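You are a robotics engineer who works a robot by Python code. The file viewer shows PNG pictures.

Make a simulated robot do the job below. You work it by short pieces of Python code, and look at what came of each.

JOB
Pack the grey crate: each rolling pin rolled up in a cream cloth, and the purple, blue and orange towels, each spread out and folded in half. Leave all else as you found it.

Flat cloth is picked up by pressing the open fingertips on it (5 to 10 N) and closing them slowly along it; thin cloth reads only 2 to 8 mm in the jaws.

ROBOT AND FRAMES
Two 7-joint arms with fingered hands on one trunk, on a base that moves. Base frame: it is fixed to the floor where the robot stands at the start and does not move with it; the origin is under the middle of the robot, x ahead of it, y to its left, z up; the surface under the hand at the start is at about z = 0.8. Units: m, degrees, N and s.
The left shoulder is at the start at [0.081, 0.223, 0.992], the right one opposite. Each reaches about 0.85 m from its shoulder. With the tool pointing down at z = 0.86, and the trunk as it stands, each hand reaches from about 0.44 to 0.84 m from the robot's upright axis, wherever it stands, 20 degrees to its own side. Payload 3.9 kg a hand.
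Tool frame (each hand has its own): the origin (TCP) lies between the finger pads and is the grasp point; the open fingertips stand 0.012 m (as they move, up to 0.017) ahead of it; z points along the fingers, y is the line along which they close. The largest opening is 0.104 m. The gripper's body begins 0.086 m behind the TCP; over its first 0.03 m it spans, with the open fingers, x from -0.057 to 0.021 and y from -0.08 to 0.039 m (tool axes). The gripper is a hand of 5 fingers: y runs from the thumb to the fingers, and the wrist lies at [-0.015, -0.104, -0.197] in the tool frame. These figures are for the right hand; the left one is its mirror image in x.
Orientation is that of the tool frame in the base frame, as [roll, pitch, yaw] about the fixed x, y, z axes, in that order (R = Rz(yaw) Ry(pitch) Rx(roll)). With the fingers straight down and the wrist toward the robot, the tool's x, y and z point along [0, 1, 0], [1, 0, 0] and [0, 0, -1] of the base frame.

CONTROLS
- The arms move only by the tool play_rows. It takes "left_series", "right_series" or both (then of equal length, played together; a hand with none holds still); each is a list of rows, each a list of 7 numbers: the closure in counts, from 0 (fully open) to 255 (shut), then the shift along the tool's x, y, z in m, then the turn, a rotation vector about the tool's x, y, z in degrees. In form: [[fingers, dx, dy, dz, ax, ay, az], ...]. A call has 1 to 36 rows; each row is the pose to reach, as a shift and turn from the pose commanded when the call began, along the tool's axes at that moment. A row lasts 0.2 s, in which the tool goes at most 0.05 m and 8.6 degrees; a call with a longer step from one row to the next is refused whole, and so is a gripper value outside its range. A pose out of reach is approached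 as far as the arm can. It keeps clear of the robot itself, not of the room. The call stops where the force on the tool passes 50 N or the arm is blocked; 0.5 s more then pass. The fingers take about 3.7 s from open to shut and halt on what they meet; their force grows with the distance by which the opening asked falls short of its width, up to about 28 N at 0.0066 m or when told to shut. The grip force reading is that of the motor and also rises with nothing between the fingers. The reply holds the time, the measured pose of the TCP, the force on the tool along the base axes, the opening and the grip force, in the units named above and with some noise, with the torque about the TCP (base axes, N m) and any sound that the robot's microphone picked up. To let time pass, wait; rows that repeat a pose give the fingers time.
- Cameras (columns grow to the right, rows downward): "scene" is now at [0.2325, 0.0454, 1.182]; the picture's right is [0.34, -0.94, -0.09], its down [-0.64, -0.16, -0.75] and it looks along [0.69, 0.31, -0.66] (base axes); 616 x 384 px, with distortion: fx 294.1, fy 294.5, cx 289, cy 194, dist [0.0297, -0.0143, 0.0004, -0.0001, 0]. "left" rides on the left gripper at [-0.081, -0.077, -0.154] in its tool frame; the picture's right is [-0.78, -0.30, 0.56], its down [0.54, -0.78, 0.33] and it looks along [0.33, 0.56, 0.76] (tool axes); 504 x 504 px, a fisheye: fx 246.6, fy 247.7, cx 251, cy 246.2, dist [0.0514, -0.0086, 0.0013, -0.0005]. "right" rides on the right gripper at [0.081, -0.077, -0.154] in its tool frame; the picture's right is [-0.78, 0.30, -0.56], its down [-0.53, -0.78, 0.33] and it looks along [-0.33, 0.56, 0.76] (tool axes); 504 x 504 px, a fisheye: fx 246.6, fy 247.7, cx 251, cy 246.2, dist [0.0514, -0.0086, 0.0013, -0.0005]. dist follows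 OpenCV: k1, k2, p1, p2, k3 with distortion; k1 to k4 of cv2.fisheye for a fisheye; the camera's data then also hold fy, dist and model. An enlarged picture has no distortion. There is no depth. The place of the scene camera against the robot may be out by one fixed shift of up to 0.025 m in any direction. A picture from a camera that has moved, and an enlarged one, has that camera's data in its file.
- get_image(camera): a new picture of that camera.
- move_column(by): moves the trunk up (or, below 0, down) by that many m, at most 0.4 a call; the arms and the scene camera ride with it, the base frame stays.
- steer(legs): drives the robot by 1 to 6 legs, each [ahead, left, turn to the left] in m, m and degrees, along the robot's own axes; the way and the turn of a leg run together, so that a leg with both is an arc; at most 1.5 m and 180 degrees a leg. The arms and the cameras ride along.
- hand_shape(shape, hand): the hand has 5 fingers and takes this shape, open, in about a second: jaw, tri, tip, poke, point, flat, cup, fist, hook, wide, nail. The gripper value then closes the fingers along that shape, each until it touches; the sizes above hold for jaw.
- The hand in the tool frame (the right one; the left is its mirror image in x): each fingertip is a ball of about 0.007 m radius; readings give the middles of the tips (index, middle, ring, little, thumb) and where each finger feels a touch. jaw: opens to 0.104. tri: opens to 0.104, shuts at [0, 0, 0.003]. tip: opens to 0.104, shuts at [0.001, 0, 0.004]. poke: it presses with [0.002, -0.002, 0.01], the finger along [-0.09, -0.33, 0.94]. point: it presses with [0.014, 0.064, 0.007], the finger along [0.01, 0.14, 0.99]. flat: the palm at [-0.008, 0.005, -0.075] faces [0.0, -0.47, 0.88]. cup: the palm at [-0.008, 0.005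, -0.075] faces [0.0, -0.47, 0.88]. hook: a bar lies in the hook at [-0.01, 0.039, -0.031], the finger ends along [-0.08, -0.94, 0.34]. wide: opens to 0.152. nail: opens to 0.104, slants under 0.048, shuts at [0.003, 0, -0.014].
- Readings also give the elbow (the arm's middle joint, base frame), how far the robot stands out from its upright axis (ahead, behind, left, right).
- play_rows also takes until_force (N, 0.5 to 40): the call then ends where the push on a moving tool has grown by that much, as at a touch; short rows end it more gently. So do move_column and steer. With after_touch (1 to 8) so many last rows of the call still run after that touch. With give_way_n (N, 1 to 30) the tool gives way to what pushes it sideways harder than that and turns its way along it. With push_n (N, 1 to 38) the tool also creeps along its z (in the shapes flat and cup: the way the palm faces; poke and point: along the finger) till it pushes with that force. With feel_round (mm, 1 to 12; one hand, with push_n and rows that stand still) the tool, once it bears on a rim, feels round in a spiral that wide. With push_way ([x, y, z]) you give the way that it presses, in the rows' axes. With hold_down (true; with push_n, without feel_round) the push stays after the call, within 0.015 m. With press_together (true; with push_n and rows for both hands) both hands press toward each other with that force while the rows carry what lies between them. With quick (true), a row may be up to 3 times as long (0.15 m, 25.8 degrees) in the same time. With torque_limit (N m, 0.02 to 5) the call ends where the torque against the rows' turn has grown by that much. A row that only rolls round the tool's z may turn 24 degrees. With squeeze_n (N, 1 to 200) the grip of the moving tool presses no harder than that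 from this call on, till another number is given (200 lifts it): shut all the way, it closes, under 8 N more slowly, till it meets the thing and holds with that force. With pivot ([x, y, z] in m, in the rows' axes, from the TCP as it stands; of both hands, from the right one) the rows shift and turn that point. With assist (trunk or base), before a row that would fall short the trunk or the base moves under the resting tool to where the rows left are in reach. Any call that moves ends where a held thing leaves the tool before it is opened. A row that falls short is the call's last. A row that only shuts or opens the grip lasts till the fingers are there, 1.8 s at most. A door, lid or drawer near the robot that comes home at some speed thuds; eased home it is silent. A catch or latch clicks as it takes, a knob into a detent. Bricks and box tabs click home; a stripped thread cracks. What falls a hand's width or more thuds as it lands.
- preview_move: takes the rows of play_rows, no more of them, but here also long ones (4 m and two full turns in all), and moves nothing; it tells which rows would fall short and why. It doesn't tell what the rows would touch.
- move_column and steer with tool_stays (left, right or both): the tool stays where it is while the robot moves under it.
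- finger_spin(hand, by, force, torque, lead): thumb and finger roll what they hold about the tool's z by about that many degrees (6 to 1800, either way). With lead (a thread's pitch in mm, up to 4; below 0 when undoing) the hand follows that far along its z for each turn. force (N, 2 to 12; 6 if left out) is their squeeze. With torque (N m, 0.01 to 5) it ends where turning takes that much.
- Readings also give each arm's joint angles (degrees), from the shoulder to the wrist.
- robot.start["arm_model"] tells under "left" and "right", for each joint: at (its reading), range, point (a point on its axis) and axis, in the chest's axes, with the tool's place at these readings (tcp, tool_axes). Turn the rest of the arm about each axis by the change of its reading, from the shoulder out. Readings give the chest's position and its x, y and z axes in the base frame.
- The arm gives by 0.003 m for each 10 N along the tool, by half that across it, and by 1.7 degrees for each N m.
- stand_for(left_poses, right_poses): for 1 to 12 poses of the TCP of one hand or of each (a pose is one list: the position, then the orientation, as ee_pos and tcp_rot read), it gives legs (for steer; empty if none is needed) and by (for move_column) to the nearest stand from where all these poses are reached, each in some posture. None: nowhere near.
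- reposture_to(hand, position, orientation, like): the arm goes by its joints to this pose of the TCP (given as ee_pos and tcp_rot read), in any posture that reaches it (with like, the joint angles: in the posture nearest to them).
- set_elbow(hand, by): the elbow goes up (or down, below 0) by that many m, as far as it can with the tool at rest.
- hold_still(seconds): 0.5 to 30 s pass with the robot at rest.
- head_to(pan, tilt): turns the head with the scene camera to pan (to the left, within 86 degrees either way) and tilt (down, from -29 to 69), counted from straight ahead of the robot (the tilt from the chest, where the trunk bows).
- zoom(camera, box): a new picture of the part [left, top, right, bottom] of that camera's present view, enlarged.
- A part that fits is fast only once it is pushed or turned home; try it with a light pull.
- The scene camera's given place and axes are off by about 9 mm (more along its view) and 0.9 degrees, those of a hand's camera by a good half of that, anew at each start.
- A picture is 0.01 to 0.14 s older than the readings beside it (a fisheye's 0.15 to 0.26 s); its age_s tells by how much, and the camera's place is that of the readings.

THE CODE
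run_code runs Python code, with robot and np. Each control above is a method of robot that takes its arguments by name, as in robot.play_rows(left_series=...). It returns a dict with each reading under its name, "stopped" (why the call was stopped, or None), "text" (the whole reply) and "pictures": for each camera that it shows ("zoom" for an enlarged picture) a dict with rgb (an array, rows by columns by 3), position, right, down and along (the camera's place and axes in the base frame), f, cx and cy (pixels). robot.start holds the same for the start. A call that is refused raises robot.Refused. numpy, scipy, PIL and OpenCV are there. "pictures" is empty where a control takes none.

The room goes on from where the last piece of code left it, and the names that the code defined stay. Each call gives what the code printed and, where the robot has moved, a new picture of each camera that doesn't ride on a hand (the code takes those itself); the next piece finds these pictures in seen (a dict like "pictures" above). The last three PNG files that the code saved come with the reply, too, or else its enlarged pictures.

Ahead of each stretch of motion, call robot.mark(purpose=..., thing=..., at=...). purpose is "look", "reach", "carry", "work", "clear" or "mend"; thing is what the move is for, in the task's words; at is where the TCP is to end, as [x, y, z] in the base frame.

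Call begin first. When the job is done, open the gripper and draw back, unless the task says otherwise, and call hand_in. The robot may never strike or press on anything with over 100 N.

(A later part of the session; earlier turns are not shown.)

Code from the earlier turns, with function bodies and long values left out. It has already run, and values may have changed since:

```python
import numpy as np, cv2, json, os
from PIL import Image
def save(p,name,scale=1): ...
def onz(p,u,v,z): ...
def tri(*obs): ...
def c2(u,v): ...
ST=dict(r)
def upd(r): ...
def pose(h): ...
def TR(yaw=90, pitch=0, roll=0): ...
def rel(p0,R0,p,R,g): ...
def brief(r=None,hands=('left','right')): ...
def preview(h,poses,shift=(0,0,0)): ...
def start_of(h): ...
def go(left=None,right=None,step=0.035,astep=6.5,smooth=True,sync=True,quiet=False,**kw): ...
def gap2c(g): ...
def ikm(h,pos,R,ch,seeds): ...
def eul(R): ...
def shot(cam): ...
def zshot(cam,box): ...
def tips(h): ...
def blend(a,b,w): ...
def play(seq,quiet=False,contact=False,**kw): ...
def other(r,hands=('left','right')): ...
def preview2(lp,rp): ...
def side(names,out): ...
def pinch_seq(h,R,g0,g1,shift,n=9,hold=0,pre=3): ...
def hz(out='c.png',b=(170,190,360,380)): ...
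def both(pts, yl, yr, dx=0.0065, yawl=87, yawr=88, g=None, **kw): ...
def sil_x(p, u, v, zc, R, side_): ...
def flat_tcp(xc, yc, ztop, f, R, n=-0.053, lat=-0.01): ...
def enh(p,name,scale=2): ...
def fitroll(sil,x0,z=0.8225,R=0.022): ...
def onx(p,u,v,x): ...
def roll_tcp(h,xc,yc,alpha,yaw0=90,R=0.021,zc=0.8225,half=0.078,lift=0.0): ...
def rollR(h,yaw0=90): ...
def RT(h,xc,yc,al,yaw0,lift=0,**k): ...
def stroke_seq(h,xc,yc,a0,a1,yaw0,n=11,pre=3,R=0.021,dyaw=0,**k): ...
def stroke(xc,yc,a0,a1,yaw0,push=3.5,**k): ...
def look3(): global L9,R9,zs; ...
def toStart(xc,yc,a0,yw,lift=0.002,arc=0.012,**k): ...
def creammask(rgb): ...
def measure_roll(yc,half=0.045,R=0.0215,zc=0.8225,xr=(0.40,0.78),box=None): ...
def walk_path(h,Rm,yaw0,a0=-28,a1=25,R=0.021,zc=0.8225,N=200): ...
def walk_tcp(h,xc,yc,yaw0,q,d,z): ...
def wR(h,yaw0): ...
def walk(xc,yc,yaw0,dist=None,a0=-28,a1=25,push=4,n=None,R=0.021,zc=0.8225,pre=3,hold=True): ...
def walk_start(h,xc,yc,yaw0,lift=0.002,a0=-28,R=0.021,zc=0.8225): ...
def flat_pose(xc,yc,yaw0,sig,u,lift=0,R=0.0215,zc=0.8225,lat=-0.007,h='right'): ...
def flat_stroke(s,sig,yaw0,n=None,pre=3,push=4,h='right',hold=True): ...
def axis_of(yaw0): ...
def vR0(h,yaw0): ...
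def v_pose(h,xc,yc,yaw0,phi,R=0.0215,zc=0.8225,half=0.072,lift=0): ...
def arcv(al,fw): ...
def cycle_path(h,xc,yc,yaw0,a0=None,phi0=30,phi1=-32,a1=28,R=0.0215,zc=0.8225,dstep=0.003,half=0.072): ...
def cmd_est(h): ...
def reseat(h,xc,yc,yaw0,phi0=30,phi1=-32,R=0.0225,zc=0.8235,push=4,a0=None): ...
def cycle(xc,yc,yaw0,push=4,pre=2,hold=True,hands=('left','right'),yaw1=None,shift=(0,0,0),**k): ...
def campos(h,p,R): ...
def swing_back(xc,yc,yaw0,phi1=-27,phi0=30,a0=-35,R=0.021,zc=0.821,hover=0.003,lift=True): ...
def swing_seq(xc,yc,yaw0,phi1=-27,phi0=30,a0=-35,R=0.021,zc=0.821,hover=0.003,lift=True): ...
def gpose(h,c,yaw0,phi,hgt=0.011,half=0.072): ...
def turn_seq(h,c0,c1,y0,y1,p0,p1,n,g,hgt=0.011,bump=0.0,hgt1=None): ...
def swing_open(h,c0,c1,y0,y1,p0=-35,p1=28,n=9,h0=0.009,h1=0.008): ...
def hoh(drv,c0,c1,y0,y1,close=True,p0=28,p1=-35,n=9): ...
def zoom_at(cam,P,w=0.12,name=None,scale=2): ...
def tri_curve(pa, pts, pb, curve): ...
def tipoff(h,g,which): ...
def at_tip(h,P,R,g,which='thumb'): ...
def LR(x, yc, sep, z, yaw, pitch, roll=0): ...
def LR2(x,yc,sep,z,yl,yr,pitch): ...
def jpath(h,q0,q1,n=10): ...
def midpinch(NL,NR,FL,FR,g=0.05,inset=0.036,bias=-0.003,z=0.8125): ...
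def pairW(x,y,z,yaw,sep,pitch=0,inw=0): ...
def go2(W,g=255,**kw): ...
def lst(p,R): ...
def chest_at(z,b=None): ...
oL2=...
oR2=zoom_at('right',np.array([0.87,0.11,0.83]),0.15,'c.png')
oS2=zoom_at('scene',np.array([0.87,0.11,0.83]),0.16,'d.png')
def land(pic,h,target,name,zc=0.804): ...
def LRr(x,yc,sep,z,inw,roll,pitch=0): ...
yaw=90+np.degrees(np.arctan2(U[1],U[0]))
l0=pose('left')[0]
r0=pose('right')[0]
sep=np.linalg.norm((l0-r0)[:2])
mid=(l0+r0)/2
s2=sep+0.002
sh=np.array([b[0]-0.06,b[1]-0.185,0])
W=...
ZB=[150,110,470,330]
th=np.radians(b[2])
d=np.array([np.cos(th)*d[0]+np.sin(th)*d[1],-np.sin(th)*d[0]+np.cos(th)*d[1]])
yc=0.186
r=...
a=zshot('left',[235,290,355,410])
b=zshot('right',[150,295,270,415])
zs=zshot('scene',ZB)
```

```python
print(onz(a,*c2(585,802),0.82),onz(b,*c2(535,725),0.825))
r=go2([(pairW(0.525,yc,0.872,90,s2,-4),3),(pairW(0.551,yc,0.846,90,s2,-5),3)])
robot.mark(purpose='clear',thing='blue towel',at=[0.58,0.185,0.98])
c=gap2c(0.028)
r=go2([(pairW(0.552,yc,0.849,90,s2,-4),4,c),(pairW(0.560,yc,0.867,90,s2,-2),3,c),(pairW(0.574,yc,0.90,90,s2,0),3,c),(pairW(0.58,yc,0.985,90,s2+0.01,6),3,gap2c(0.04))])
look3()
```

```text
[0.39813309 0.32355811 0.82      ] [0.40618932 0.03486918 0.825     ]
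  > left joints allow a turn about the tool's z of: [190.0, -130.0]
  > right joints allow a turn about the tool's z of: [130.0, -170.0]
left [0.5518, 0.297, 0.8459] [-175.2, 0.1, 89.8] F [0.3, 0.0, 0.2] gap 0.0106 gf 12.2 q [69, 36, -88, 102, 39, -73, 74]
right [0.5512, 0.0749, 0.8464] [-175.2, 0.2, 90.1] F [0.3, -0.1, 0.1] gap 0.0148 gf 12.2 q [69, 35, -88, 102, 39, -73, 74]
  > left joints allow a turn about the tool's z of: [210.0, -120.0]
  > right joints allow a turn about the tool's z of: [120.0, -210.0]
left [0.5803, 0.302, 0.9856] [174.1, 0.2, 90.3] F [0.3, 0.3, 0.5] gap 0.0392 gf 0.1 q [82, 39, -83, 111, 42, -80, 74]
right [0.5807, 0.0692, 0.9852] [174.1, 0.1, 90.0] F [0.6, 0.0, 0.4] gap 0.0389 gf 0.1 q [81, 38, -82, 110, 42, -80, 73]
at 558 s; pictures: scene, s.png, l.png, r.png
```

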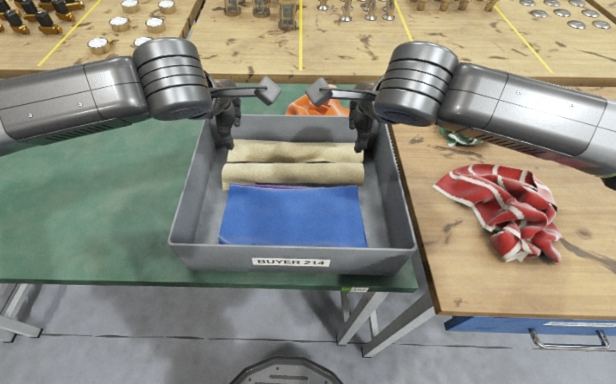

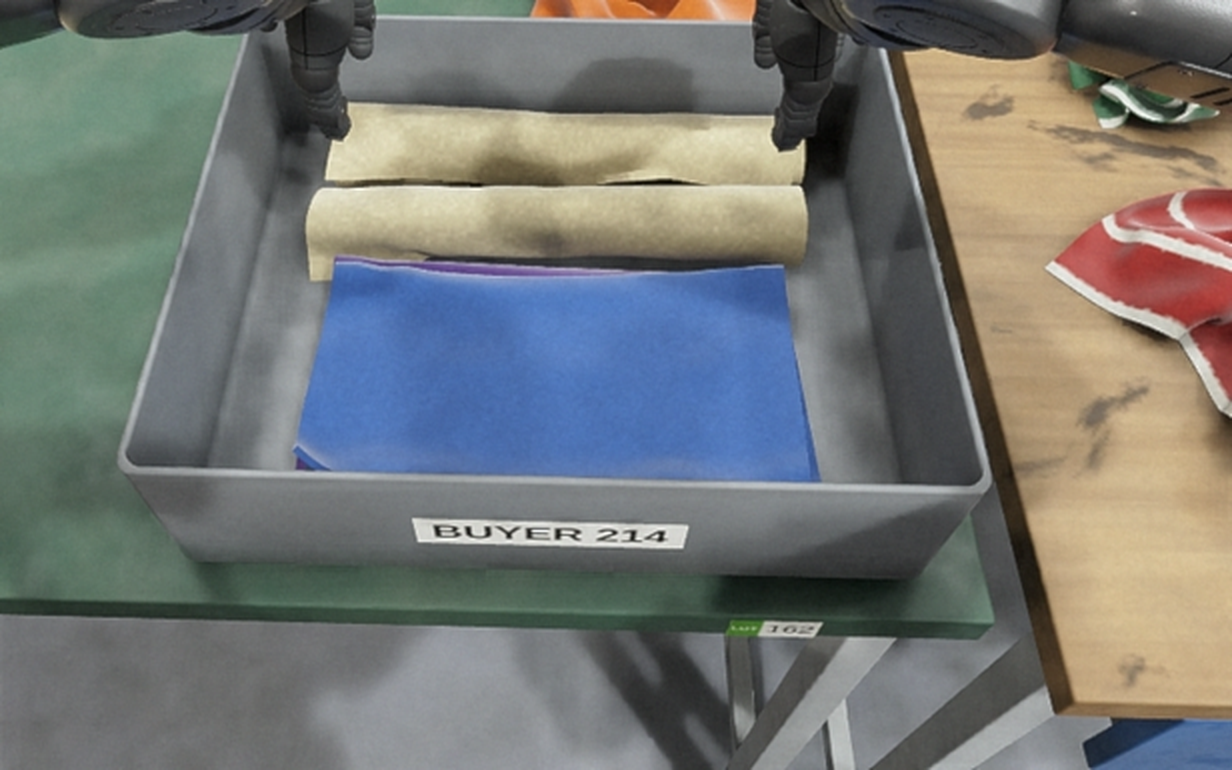

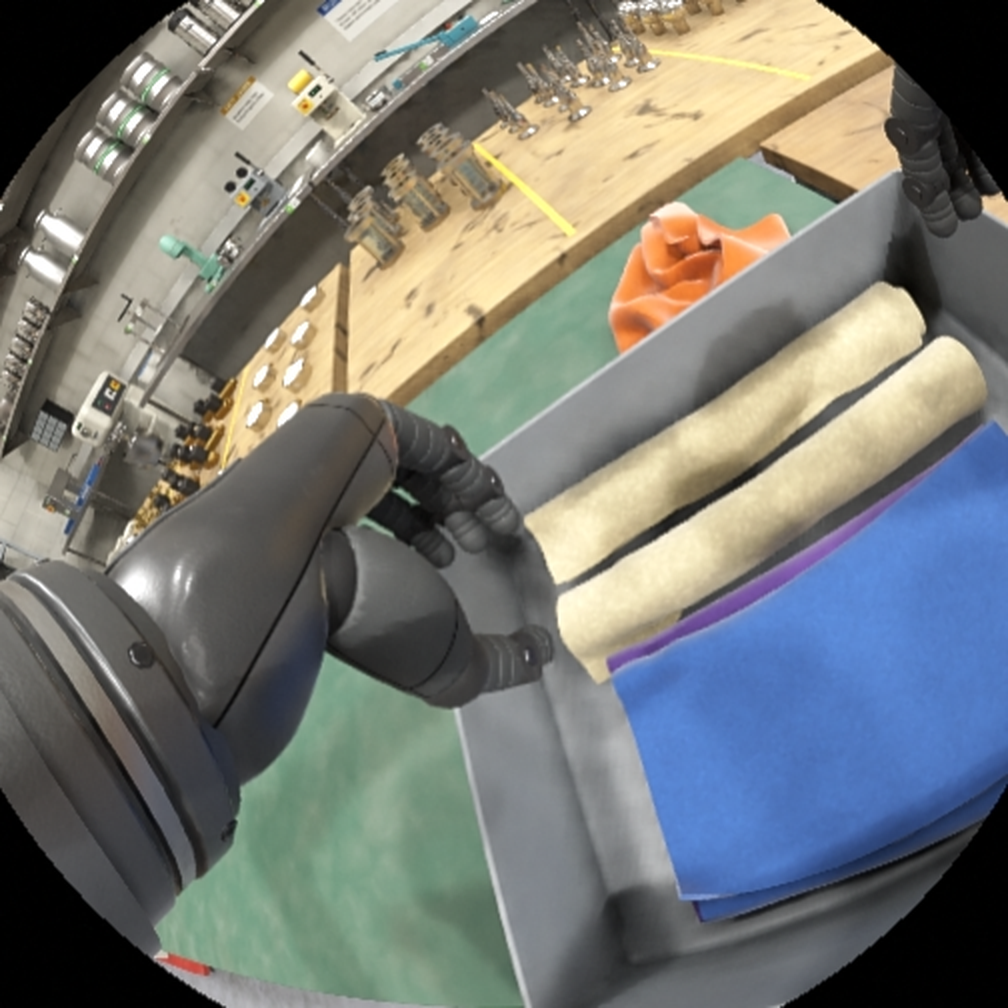

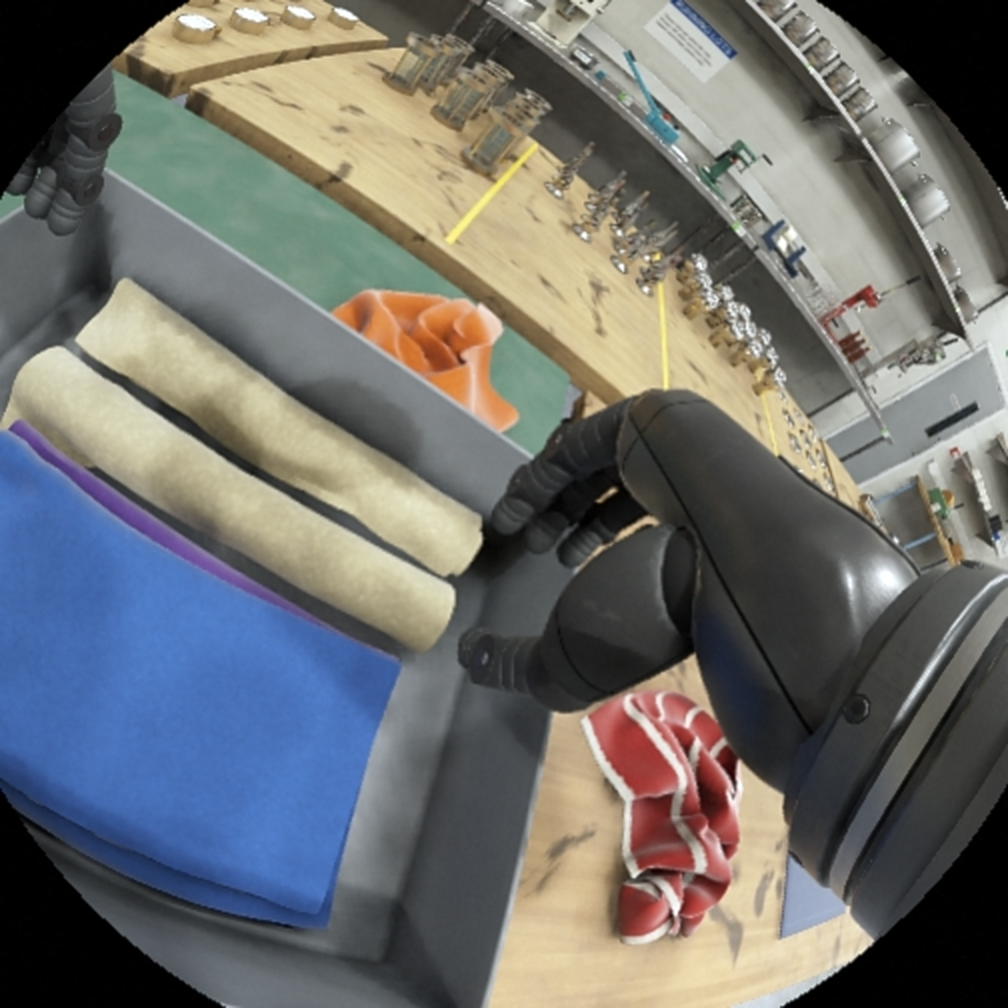

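```python
print('A',tri((oR2,*c2(722,378)),(oL2,*c2(315,558)),(oS2,*c2(785,272))))
print('C',tri((oR2,*c2(806,187)),(oL2,*c2(170,765))))
print('D',tri((oR2,*c2(423,162)),(oL2,*c2(552,853)),(oS2,*c2(143,540))))
print('E',tri((oR2,*c2(703,547)),(oL2,*c2(393,440)),(oS2,*c2(1048,468))))
print('B',tri((oR2,*c2(240,685)),(oL2,*c2(850,343))))
eR_=[(722,378),(680,380),(630,412),(600,480),(560,522),(490,520),(440,512),(422,472),(380,466),(345,485),(352,530),(330,588),(280,635),(243,682)]
eL_=[(315,560),(350,565),(410,540),(455,470),(500,425),(560,440),(625,465),(645,530),(690,550),(725,535),(718,480),(740,420),(790,375),(850,343)]
P=tri_curve(oR2,eR_,oL2,eL_);print(P.round(3),np.linalg.norm(np.diff(P,axis=0),axis=1).sum())
oR3=zoom_at('right',np.array([0.87,0.11,0.83]),0.13,'a.png')
def enh(p,name):
    im=np.asarray(p['rgb']).astype(np.float32)/255;im=np.clip(im**0.7,0,1);Image.fromarray((im*255).astype(np.uint8)).resize((im.shape[1]*2,im.shape[0]*2),Image.LANCZOS).save(name)
enh(oR2,'b.png');enh(oL2,'c.png')
```

```text
A (array([0.8928, 0.0757, 0.8496]), [0.0018, 0.0015, 0.0007])
C (array([0.9826, 0.1002, 0.8161]), [0.0023, 0.0023])
D (array([0.8362, 0.2193, 0.8064]), [0.0006, 0.001, 0.0009])
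E (array([0.867 , 0.0071, 0.8175]), [0.0016, 0.0022, 0.0016])
B (array([0.7316, 0.1208, 0.8509]), [0.0017, 0.0017])
[[0.892 0.078 0.852]
 [0.878 0.092 0.854]
 [0.856 0.097 0.853]
 [0.835 0.092 0.864]
 [0.818 0.098 0.875]
 [0.801 0.114 0.87 ]
 [0.79  0.126 0.866]
 [0.788 0.153 0.895]
 [0.783 0.139 0.834]
 [0.773 0.138 0.822]
 [0.77  0.117 0.807]
 [0.759 0.123 0.846]
 [0.745 0.128 0.859]
 [0.734 0.122 0.853]] 0.3469418581380857
at 558 s; pictures: a.png, b.png, c.png
```

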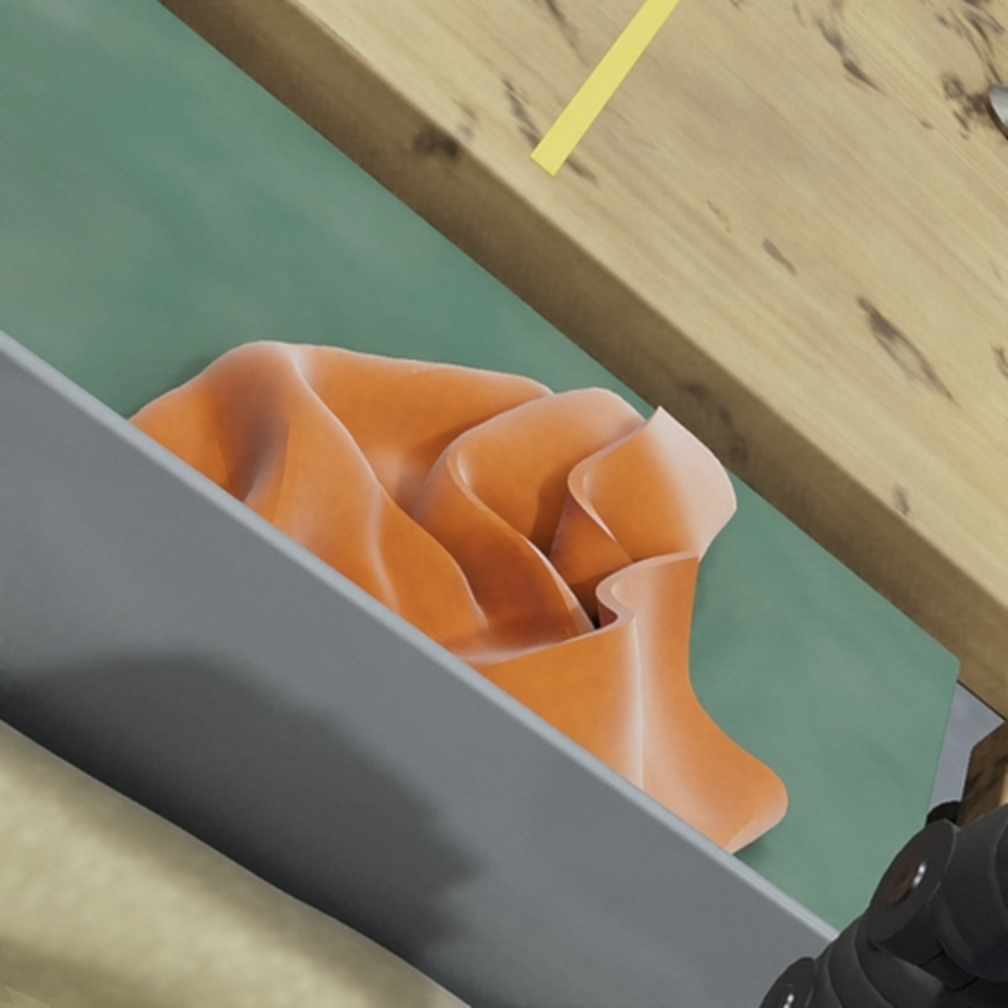

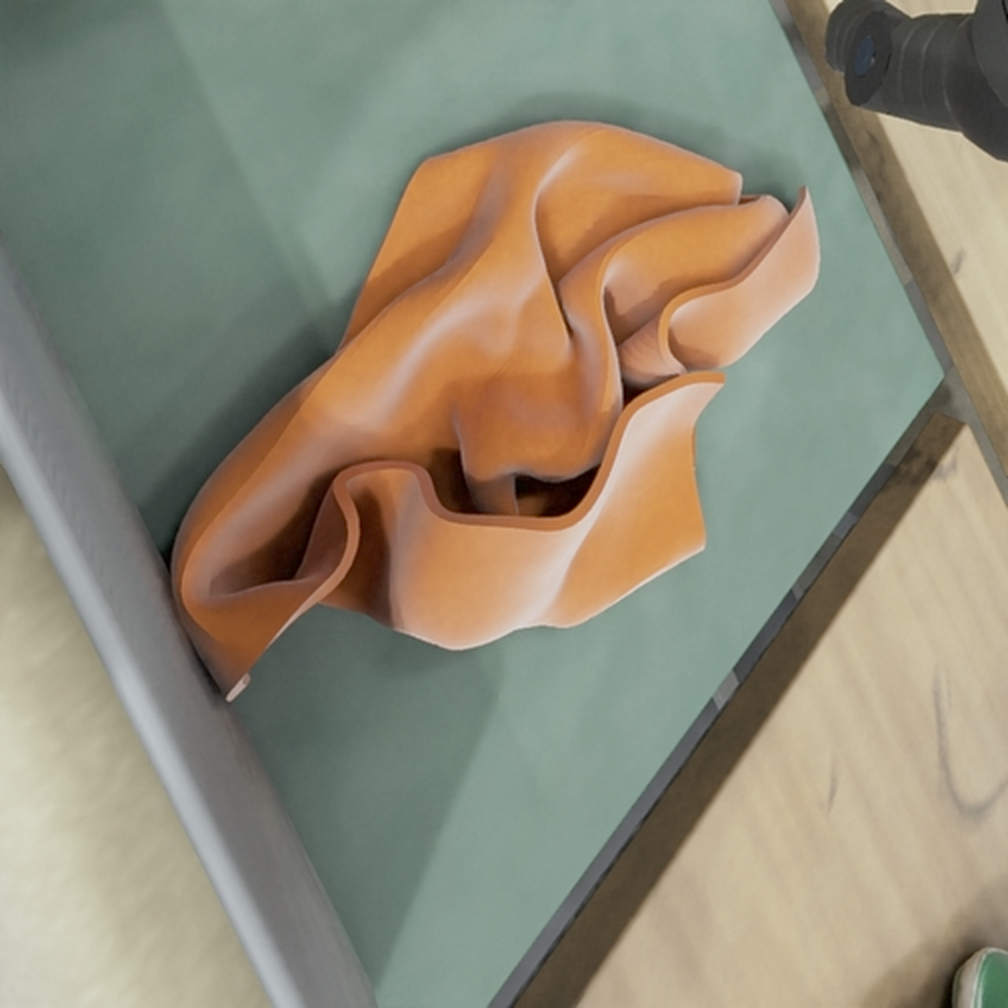

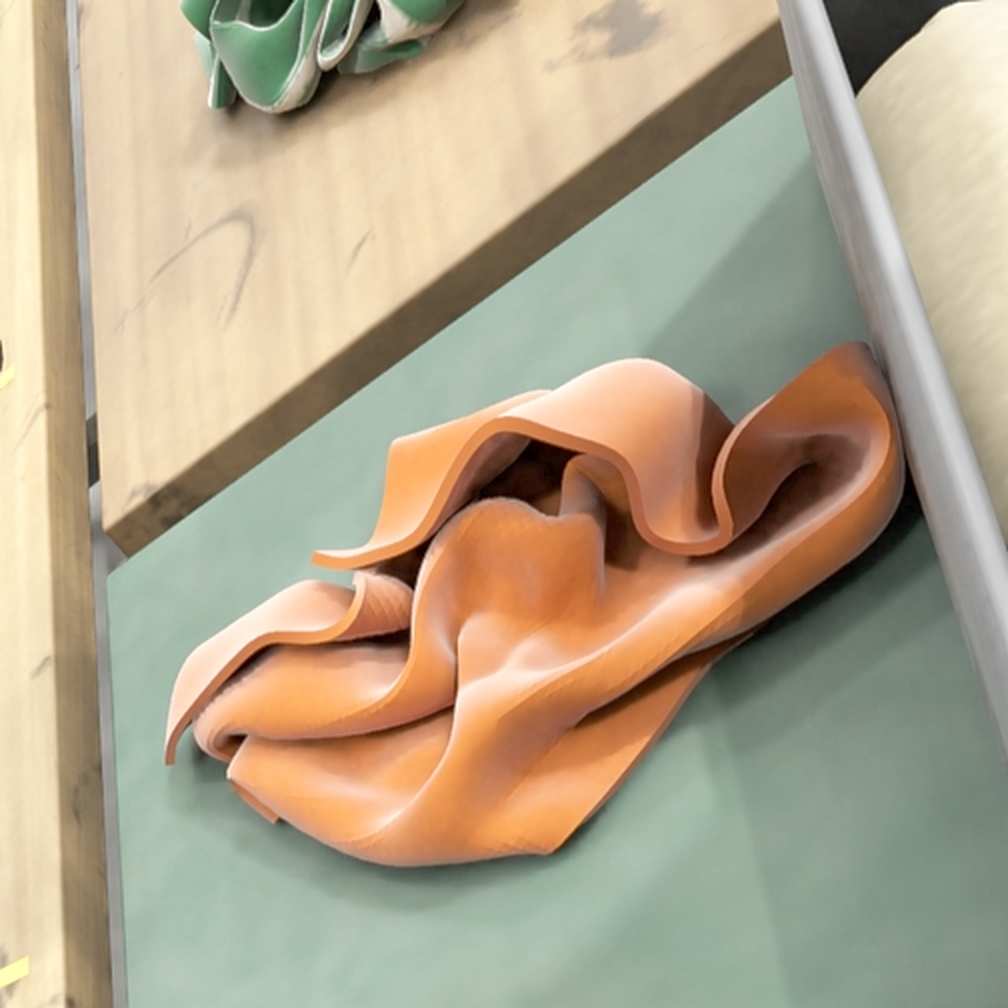

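```python
robot.mark(purpose='reach',thing='orange towel',at=[0.88,0.083,0.84])
r=other(robot.steer(legs=[[0.123,0.03,0]]));print(ST['robot x, y, heading'])
RA=TR(150,0,-20);cA=gap2c(0.03)
t=preview('right',[(np.array([0.79,0.09,0.98]),TR(120,3,-10)),(np.array([0.865,0.085,0.93]),RA),(np.array([0.882,0.083,0.835]),RA)]).split('right fingertips')[0];print(t)
r=go(right=[((0.79,0.09,0.98),TR(120,3,-10),cA,5),((0.862,0.088,0.925),RA,cA,6)])
print(ST['right_elbow'])
oR=zoom_at('right',np.array([0.88,0.10,0.84]),0.10,'a.png');oL=zoom_at('left',np.array([0.88,0.10,0.84]),0.10,'b.png');oS=zoom_at('scene',np.array([0.88,0.10,0.84]),0.12,'c.png')
```

```text
[0.1775, 0.2162, -0.2]
every row is in reach

  > right joints allow a turn about the tool's z of: [130.0, -30.0]
right [0.8628, 0.0883, 0.9246] [-179.9, 20.2, 150.0] F [0.5, 0.5, 0.7] gap 0.0308 gf 0.1 q [80, 24, -82, 57, 82, -46, -35]
[0.497, -0.121, 1.137]
at 562 s; pictures: scene, a.png, b.png, c.png
```

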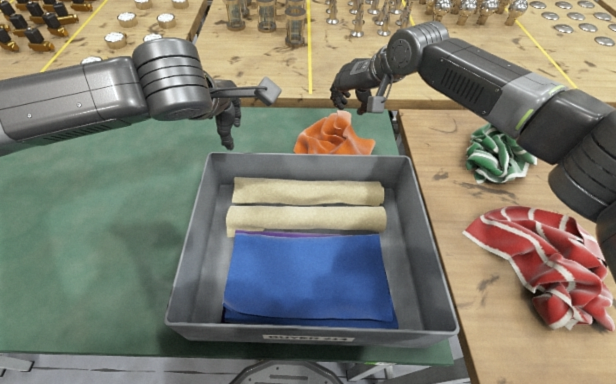

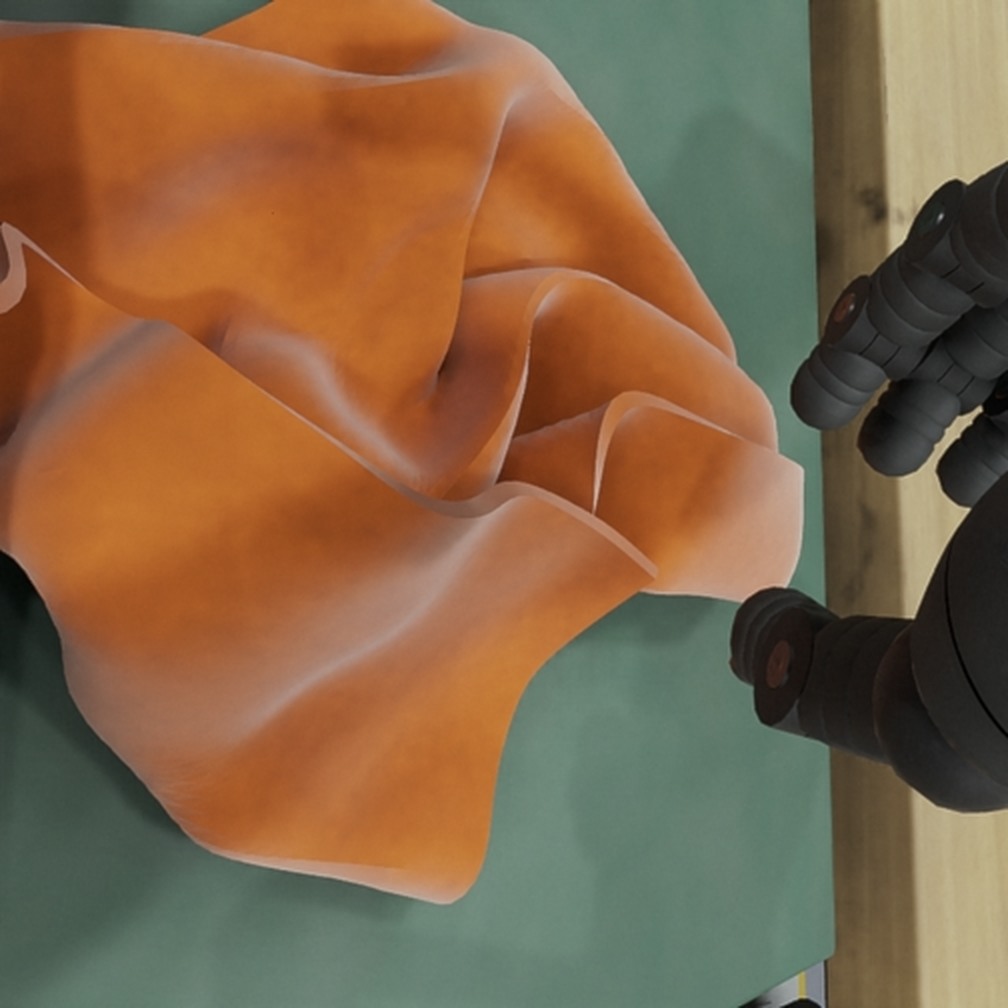

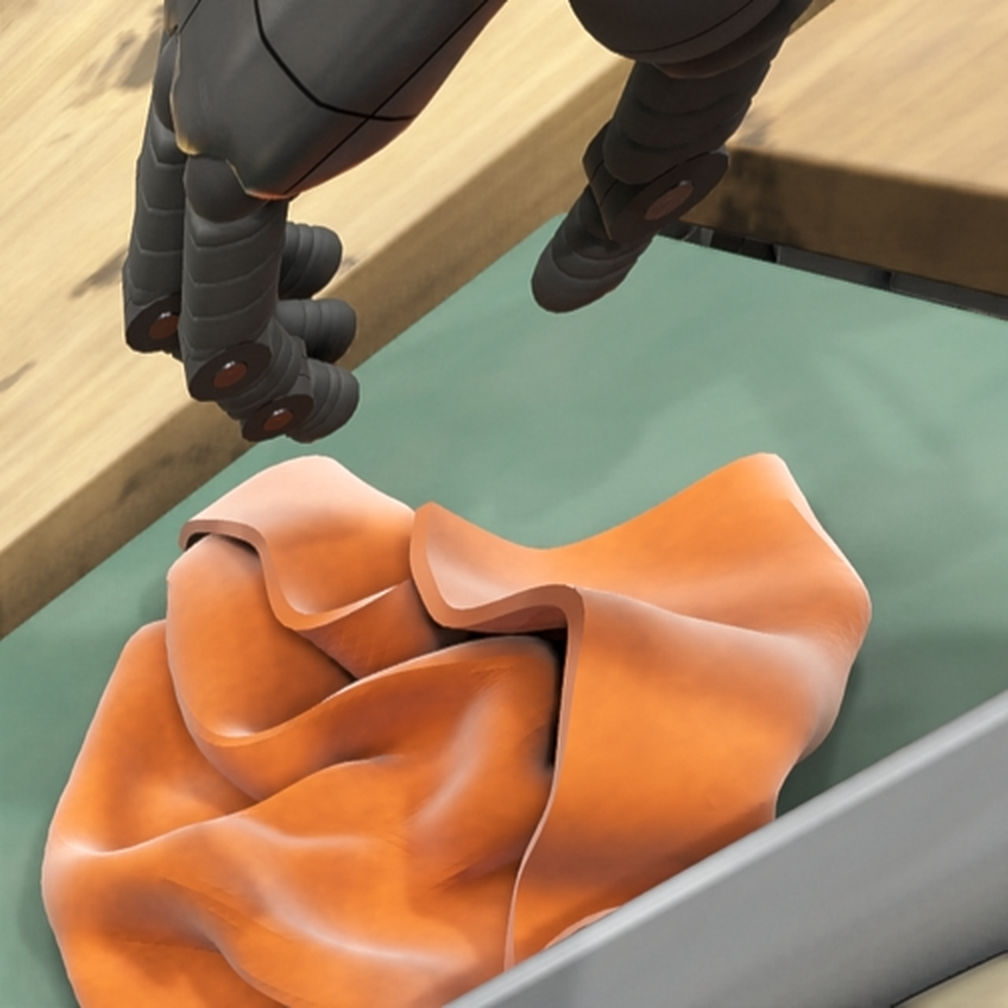

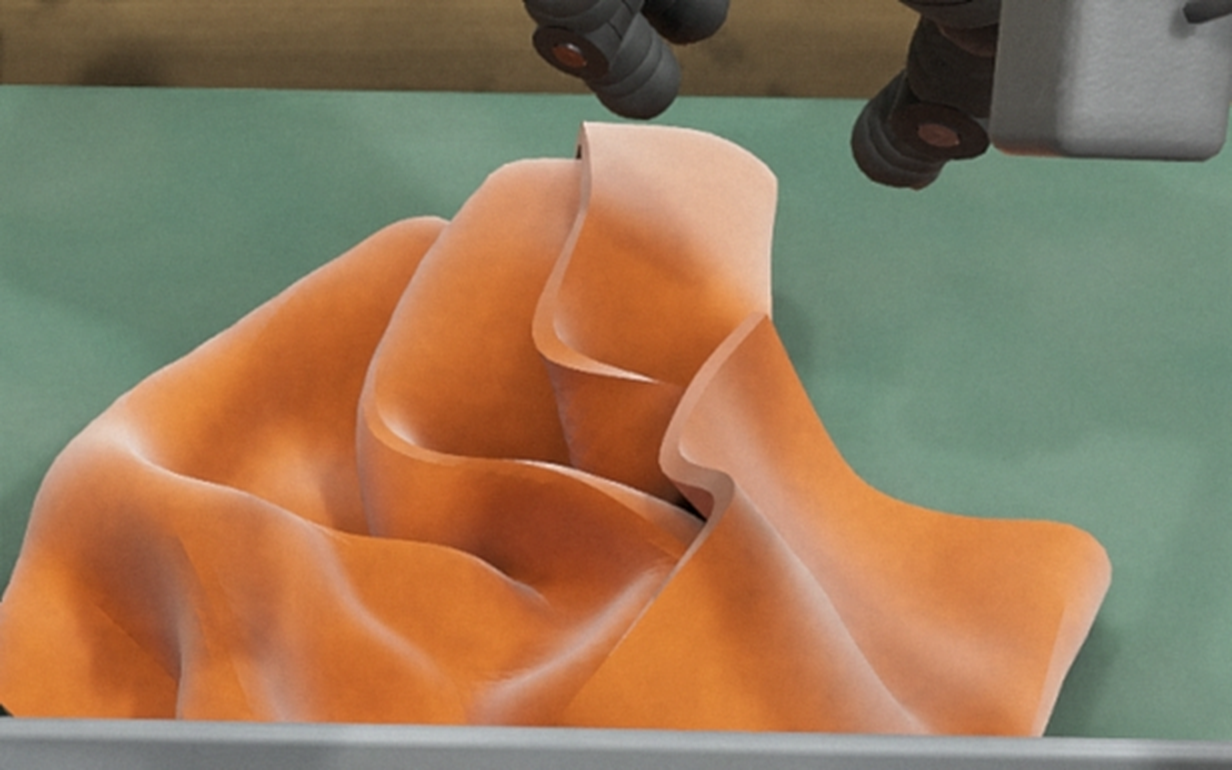

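```python
print('A',tri((oR,*c2(655,572)),(oL,*c2(428,505)),(oS,*c2(765,315))))
eR_=[(655,572),(600,522),(550,495),(510,487),(470,508),(430,500),(370,465)]
eL_=[(425,505),(418,555),(440,605),(470,620),(520,602),(570,590),(572,650),(560,760)]
eS_=[(762,315),(710,365),(672,420),(668,460),(700,478),(728,482),(715,520),(660,590)]
print(tri_curve(oL,eL_,oR,eR_).round(3));print(tri_curve(oL,eL_,oS,eS_).round(3))
print('Ccurl',tri((oR,*c2(595,515)),(oL,*c2(410,582)),(oS,*c2(685,385))),tri((oR,*c2(625,398)),(oL,*c2(292,620)),(oS,*c2(542,340))))
print('ridge',tri_curve(oL,[(230,742),(330,700),(400,660),(480,638),(545,645)],oS,[(380,425),(430,455),(540,460),(620,482),(705,520)]).round(3))
print('side',tri_curve(oL,[(470,525),(540,548),(600,535),(680,492)],oR,[(655,575),(590,625),(530,685),(500,770),(480,880)]).round(3))
```

```text
A (array([0.8959, 0.0745, 0.8482]), [0.002, 0.0004, 0.0019])
[[0.893 0.077 0.852]
 [0.882 0.086 0.849]
 [0.863 0.094 0.848]
 [0.854 0.092 0.847]
 [0.84  0.09  0.858]
 [0.824 0.091 0.871]
 [0.816 0.096 0.864]
 [0.826 0.098 0.828]]
[[0.897 0.074 0.847]
 [0.887 0.083 0.843]
 [0.861 0.094 0.849]
 [0.847 0.097 0.854]
 [0.824 0.102 0.878]
 [0.804 0.105 0.895]
 [0.816 0.096 0.862]
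 [0.801 0.107 0.858]]
Ccurl (array([0.8844, 0.0883, 0.84  ]), [0.002, 0.0011, 0.0013]) (array([0.8904, 0.1156, 0.8454]), [0.0005, 0.0012, 0.0017])
ridge [[0.911 0.13  0.795]
 [0.869 0.12  0.833]
 [0.916 0.073 0.776]
 [0.857 0.088 0.833]
 [0.784 0.125 0.91 ]]
side [[0.894 0.064 0.834]
 [0.89  0.048 0.813]
 [0.893 0.03  0.8  ]
 [0.885 0.016 0.807]]
at 562 s; pictures: none, as the robot has not moved
```

```python
e1=np.array([-0.866,0.5,0]);e2=np.array([0.5,0.866,0]);A=np.array([0.895,0.075,0])
RA=TR(150,0,-18)
def at_index(P,R,g): return np.array(P)-R@np.array([0.006,g/2+0.007,0.004])
i1=A+0.021*e1+0.014*e2+[0,0,0.8445];i2=A+0.021*e1-0.014*e2+[0,0,0.838]
p1=at_index(i1,RA,0.03);p2=at_index(i2,RA,0.024);print(p1,p2)
print(preview('right',[(p1,RA),(p2,RA)]).split('right fingertips')[0])
r=go(right=[(p1+[0,0,0.025]+0.003*e2,RA,cA,3),(p1,RA,cA,3),(p2,RA,gap2c(0.024),5)])
print(tips('right').round(4))
oR=zshot('right',[170,210,330,370]);save(oR,'a.png',2);oL=zoom_at('left',np.array([0.875,0.07,0.84]),0.07,'b.png');oS=zoom_at('scene',np.array([0.875,0.07,0.84]),0.08,'c.png')
```

```text
[0.87668537 0.07633631 0.85015833] [0.86418537 0.05468638 0.84365833]
every row is in reach

  > right joints allow a turn about the tool's z of: [10.0, -20.0]
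right [0.8646, 0.0541, 0.8431] [179.9, 17.9, 149.9] F [0.8, 0.4, 0.7] gap 0.0249 gf 0.0 q [72, 22, -79, 45, 89, -41, -51]
[[0.8699 0.0723 0.837 ]
 [0.8848 0.0643 0.8425]
 [0.8966 0.0582 0.8511]
 [0.9071 0.0533 0.8675]
 [0.8556 0.0367 0.8402]]
at 565 s; pictures: scene, a.png, b.png, c.png
```

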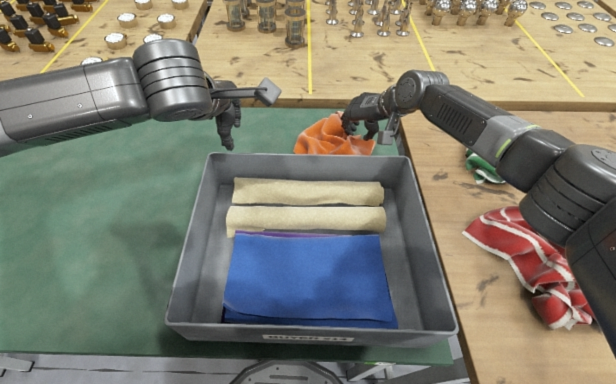

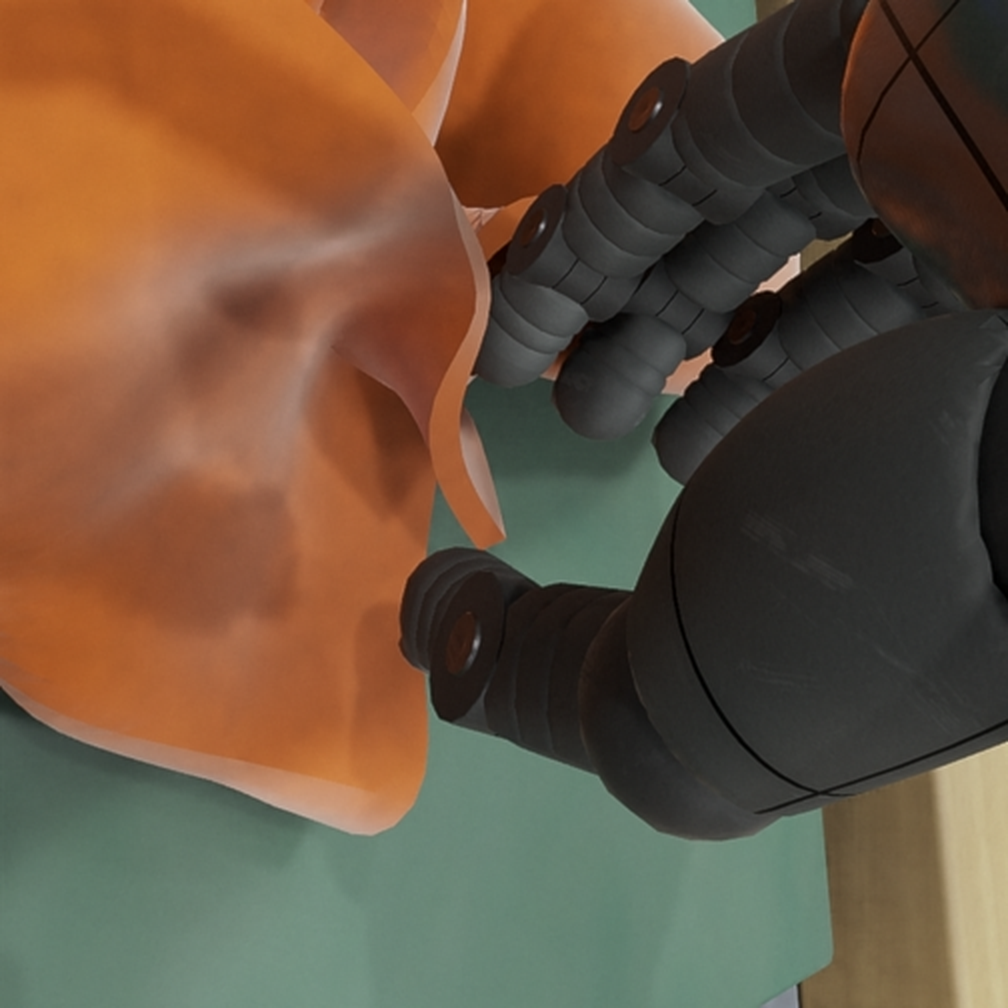

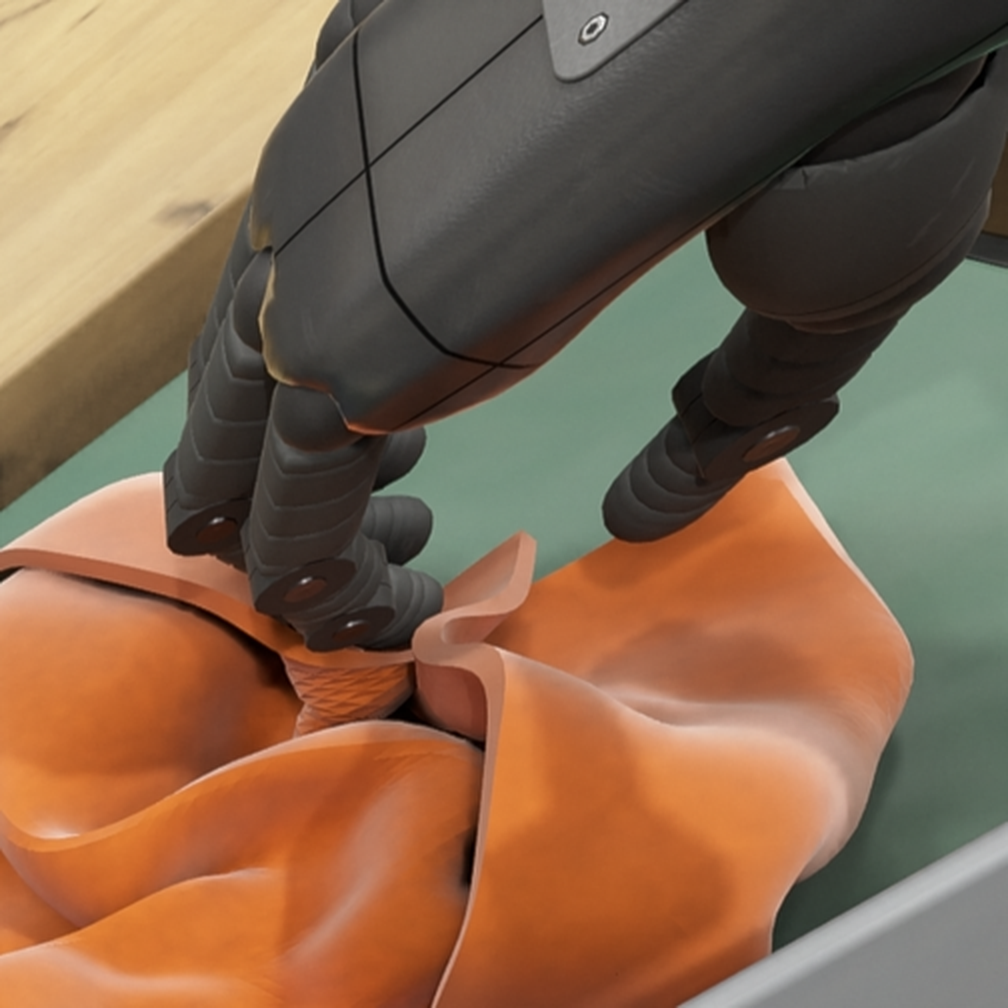

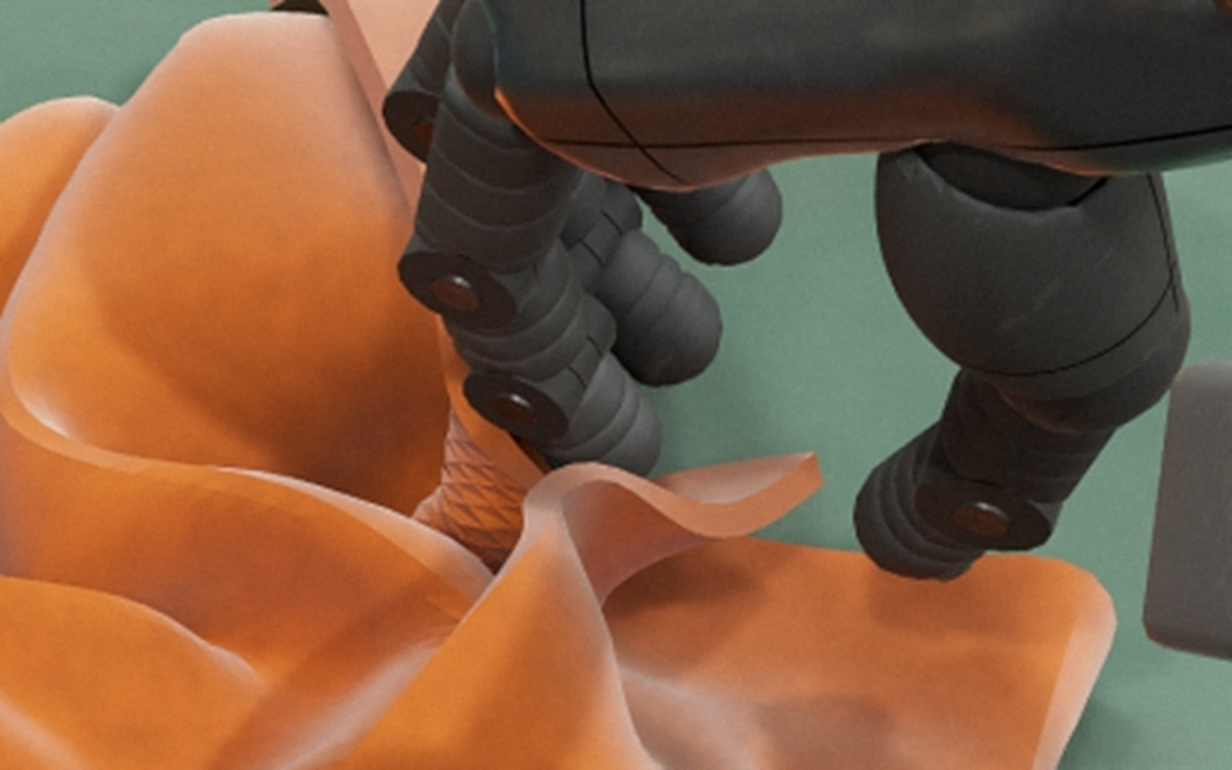

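```python
print('tip',tri((oR,*c2(492,543)),(oL,*c2(527,536)),(oS,*c2(815,462))))
eR_=[(490,543),(460,480),(445,425),(462,365),(482,300),(465,220),(430,145)]
eL_=[(527,538),(522,590),(480,608),(435,625),(425,650),(470,660),(495,680),(490,750)]
eS_=[(815,465),(770,505),(715,525),(650,495),(590,470),(545,500),(520,560)]
print(tri_curve(oS,eS_,oR,eR_).round(3));print(tri_curve(oS,eS_,oL,eL_).round(3))
print('side',tri_curve(oR,[(497,500),(470,410),(435,480),(428,550),(427,700)],oL,[(520,535),(480,560),(445,585),(470,600),(535,580),(610,540),(760,465)]).round(3))
```

```text
tip (array([0.8795, 0.0433, 0.8273]), [0.0008, 0.0003, 0.001])
[[0.866 0.047 0.837]
 [0.792 0.072 0.9  ]
 [0.798 0.075 0.892]
 [0.816 0.078 0.878]
 [0.944 0.056 0.764]
 [0.832 0.087 0.863]
 [0.832 0.088 0.858]]
[[0.88  0.043 0.825]
 [0.872 0.049 0.825]
 [0.897 0.049 0.799]
 [0.877 0.064 0.822]
 [0.86  0.076 0.842]
 [0.842 0.084 0.853]
 [0.826 0.089 0.859]]
side [[0.878 0.049 0.831]
 [0.87  0.062 0.833]
 [0.866 0.052 0.83 ]
 [0.883 0.042 0.812]
 [0.946 0.01  0.752]]
at 565 s; pictures: none, as the robot has not moved
```

```python
RB=TR(119,20,-8);gB=0.029
thumb=np.array([0.853,0.046,0.8225]);pB=at_tip('right',thumb,RB,gB);print(pB,pB+RB@np.array([0.006,gB/2+0.007,0.004]),pB+RB@np.array([-0.011,gB/2+0.007,0.004]))
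print(preview('right',[(pB,RB)]).split('right fingertips')[0])
pm=(pose('right')[0]+pB)/2+[0,0,0.004]
r=go(right=[(pm,blend(RA,RB,0.55),gap2c(gB),4),(pB,RB,gap2c(gB),4)])
print(tips('right').round(4))
oR=zshot('right',[170,210,330,370]);save(oR,'a.png',2);oL=zoom_at('left',np.array([0.87,0.06,0.83]),0.06,'b.png');oS=zoom_at('scene',np.array([0.87,0.06,0.83]),0.07,'c.png')
```

```text
[0.8696832  0.05651758 0.83272454] [0.88617752 0.0718174  0.8355711 ] [0.89363134 0.05670126 0.83779436]
every row is in reach

  > right joints allow a turn about the tool's z of: [110.0, 0.0]
right [0.869, 0.0563, 0.8326] [159.8, 7.5, 116.3] F [0.6, 0.2, 0.7] gap 0.0297 gf 0.0 q [61, 29, -73, 61, 46, -22, 15]
[[0.8844 0.0713 0.8344]
 [0.8927 0.0559 0.837 ]
 [0.8994 0.0415 0.8442]
 [0.9033 0.0284 0.858 ]
 [0.8518 0.0462 0.8225]]
at 567 s; pictures: scene, a.png, b.png, c.png
```

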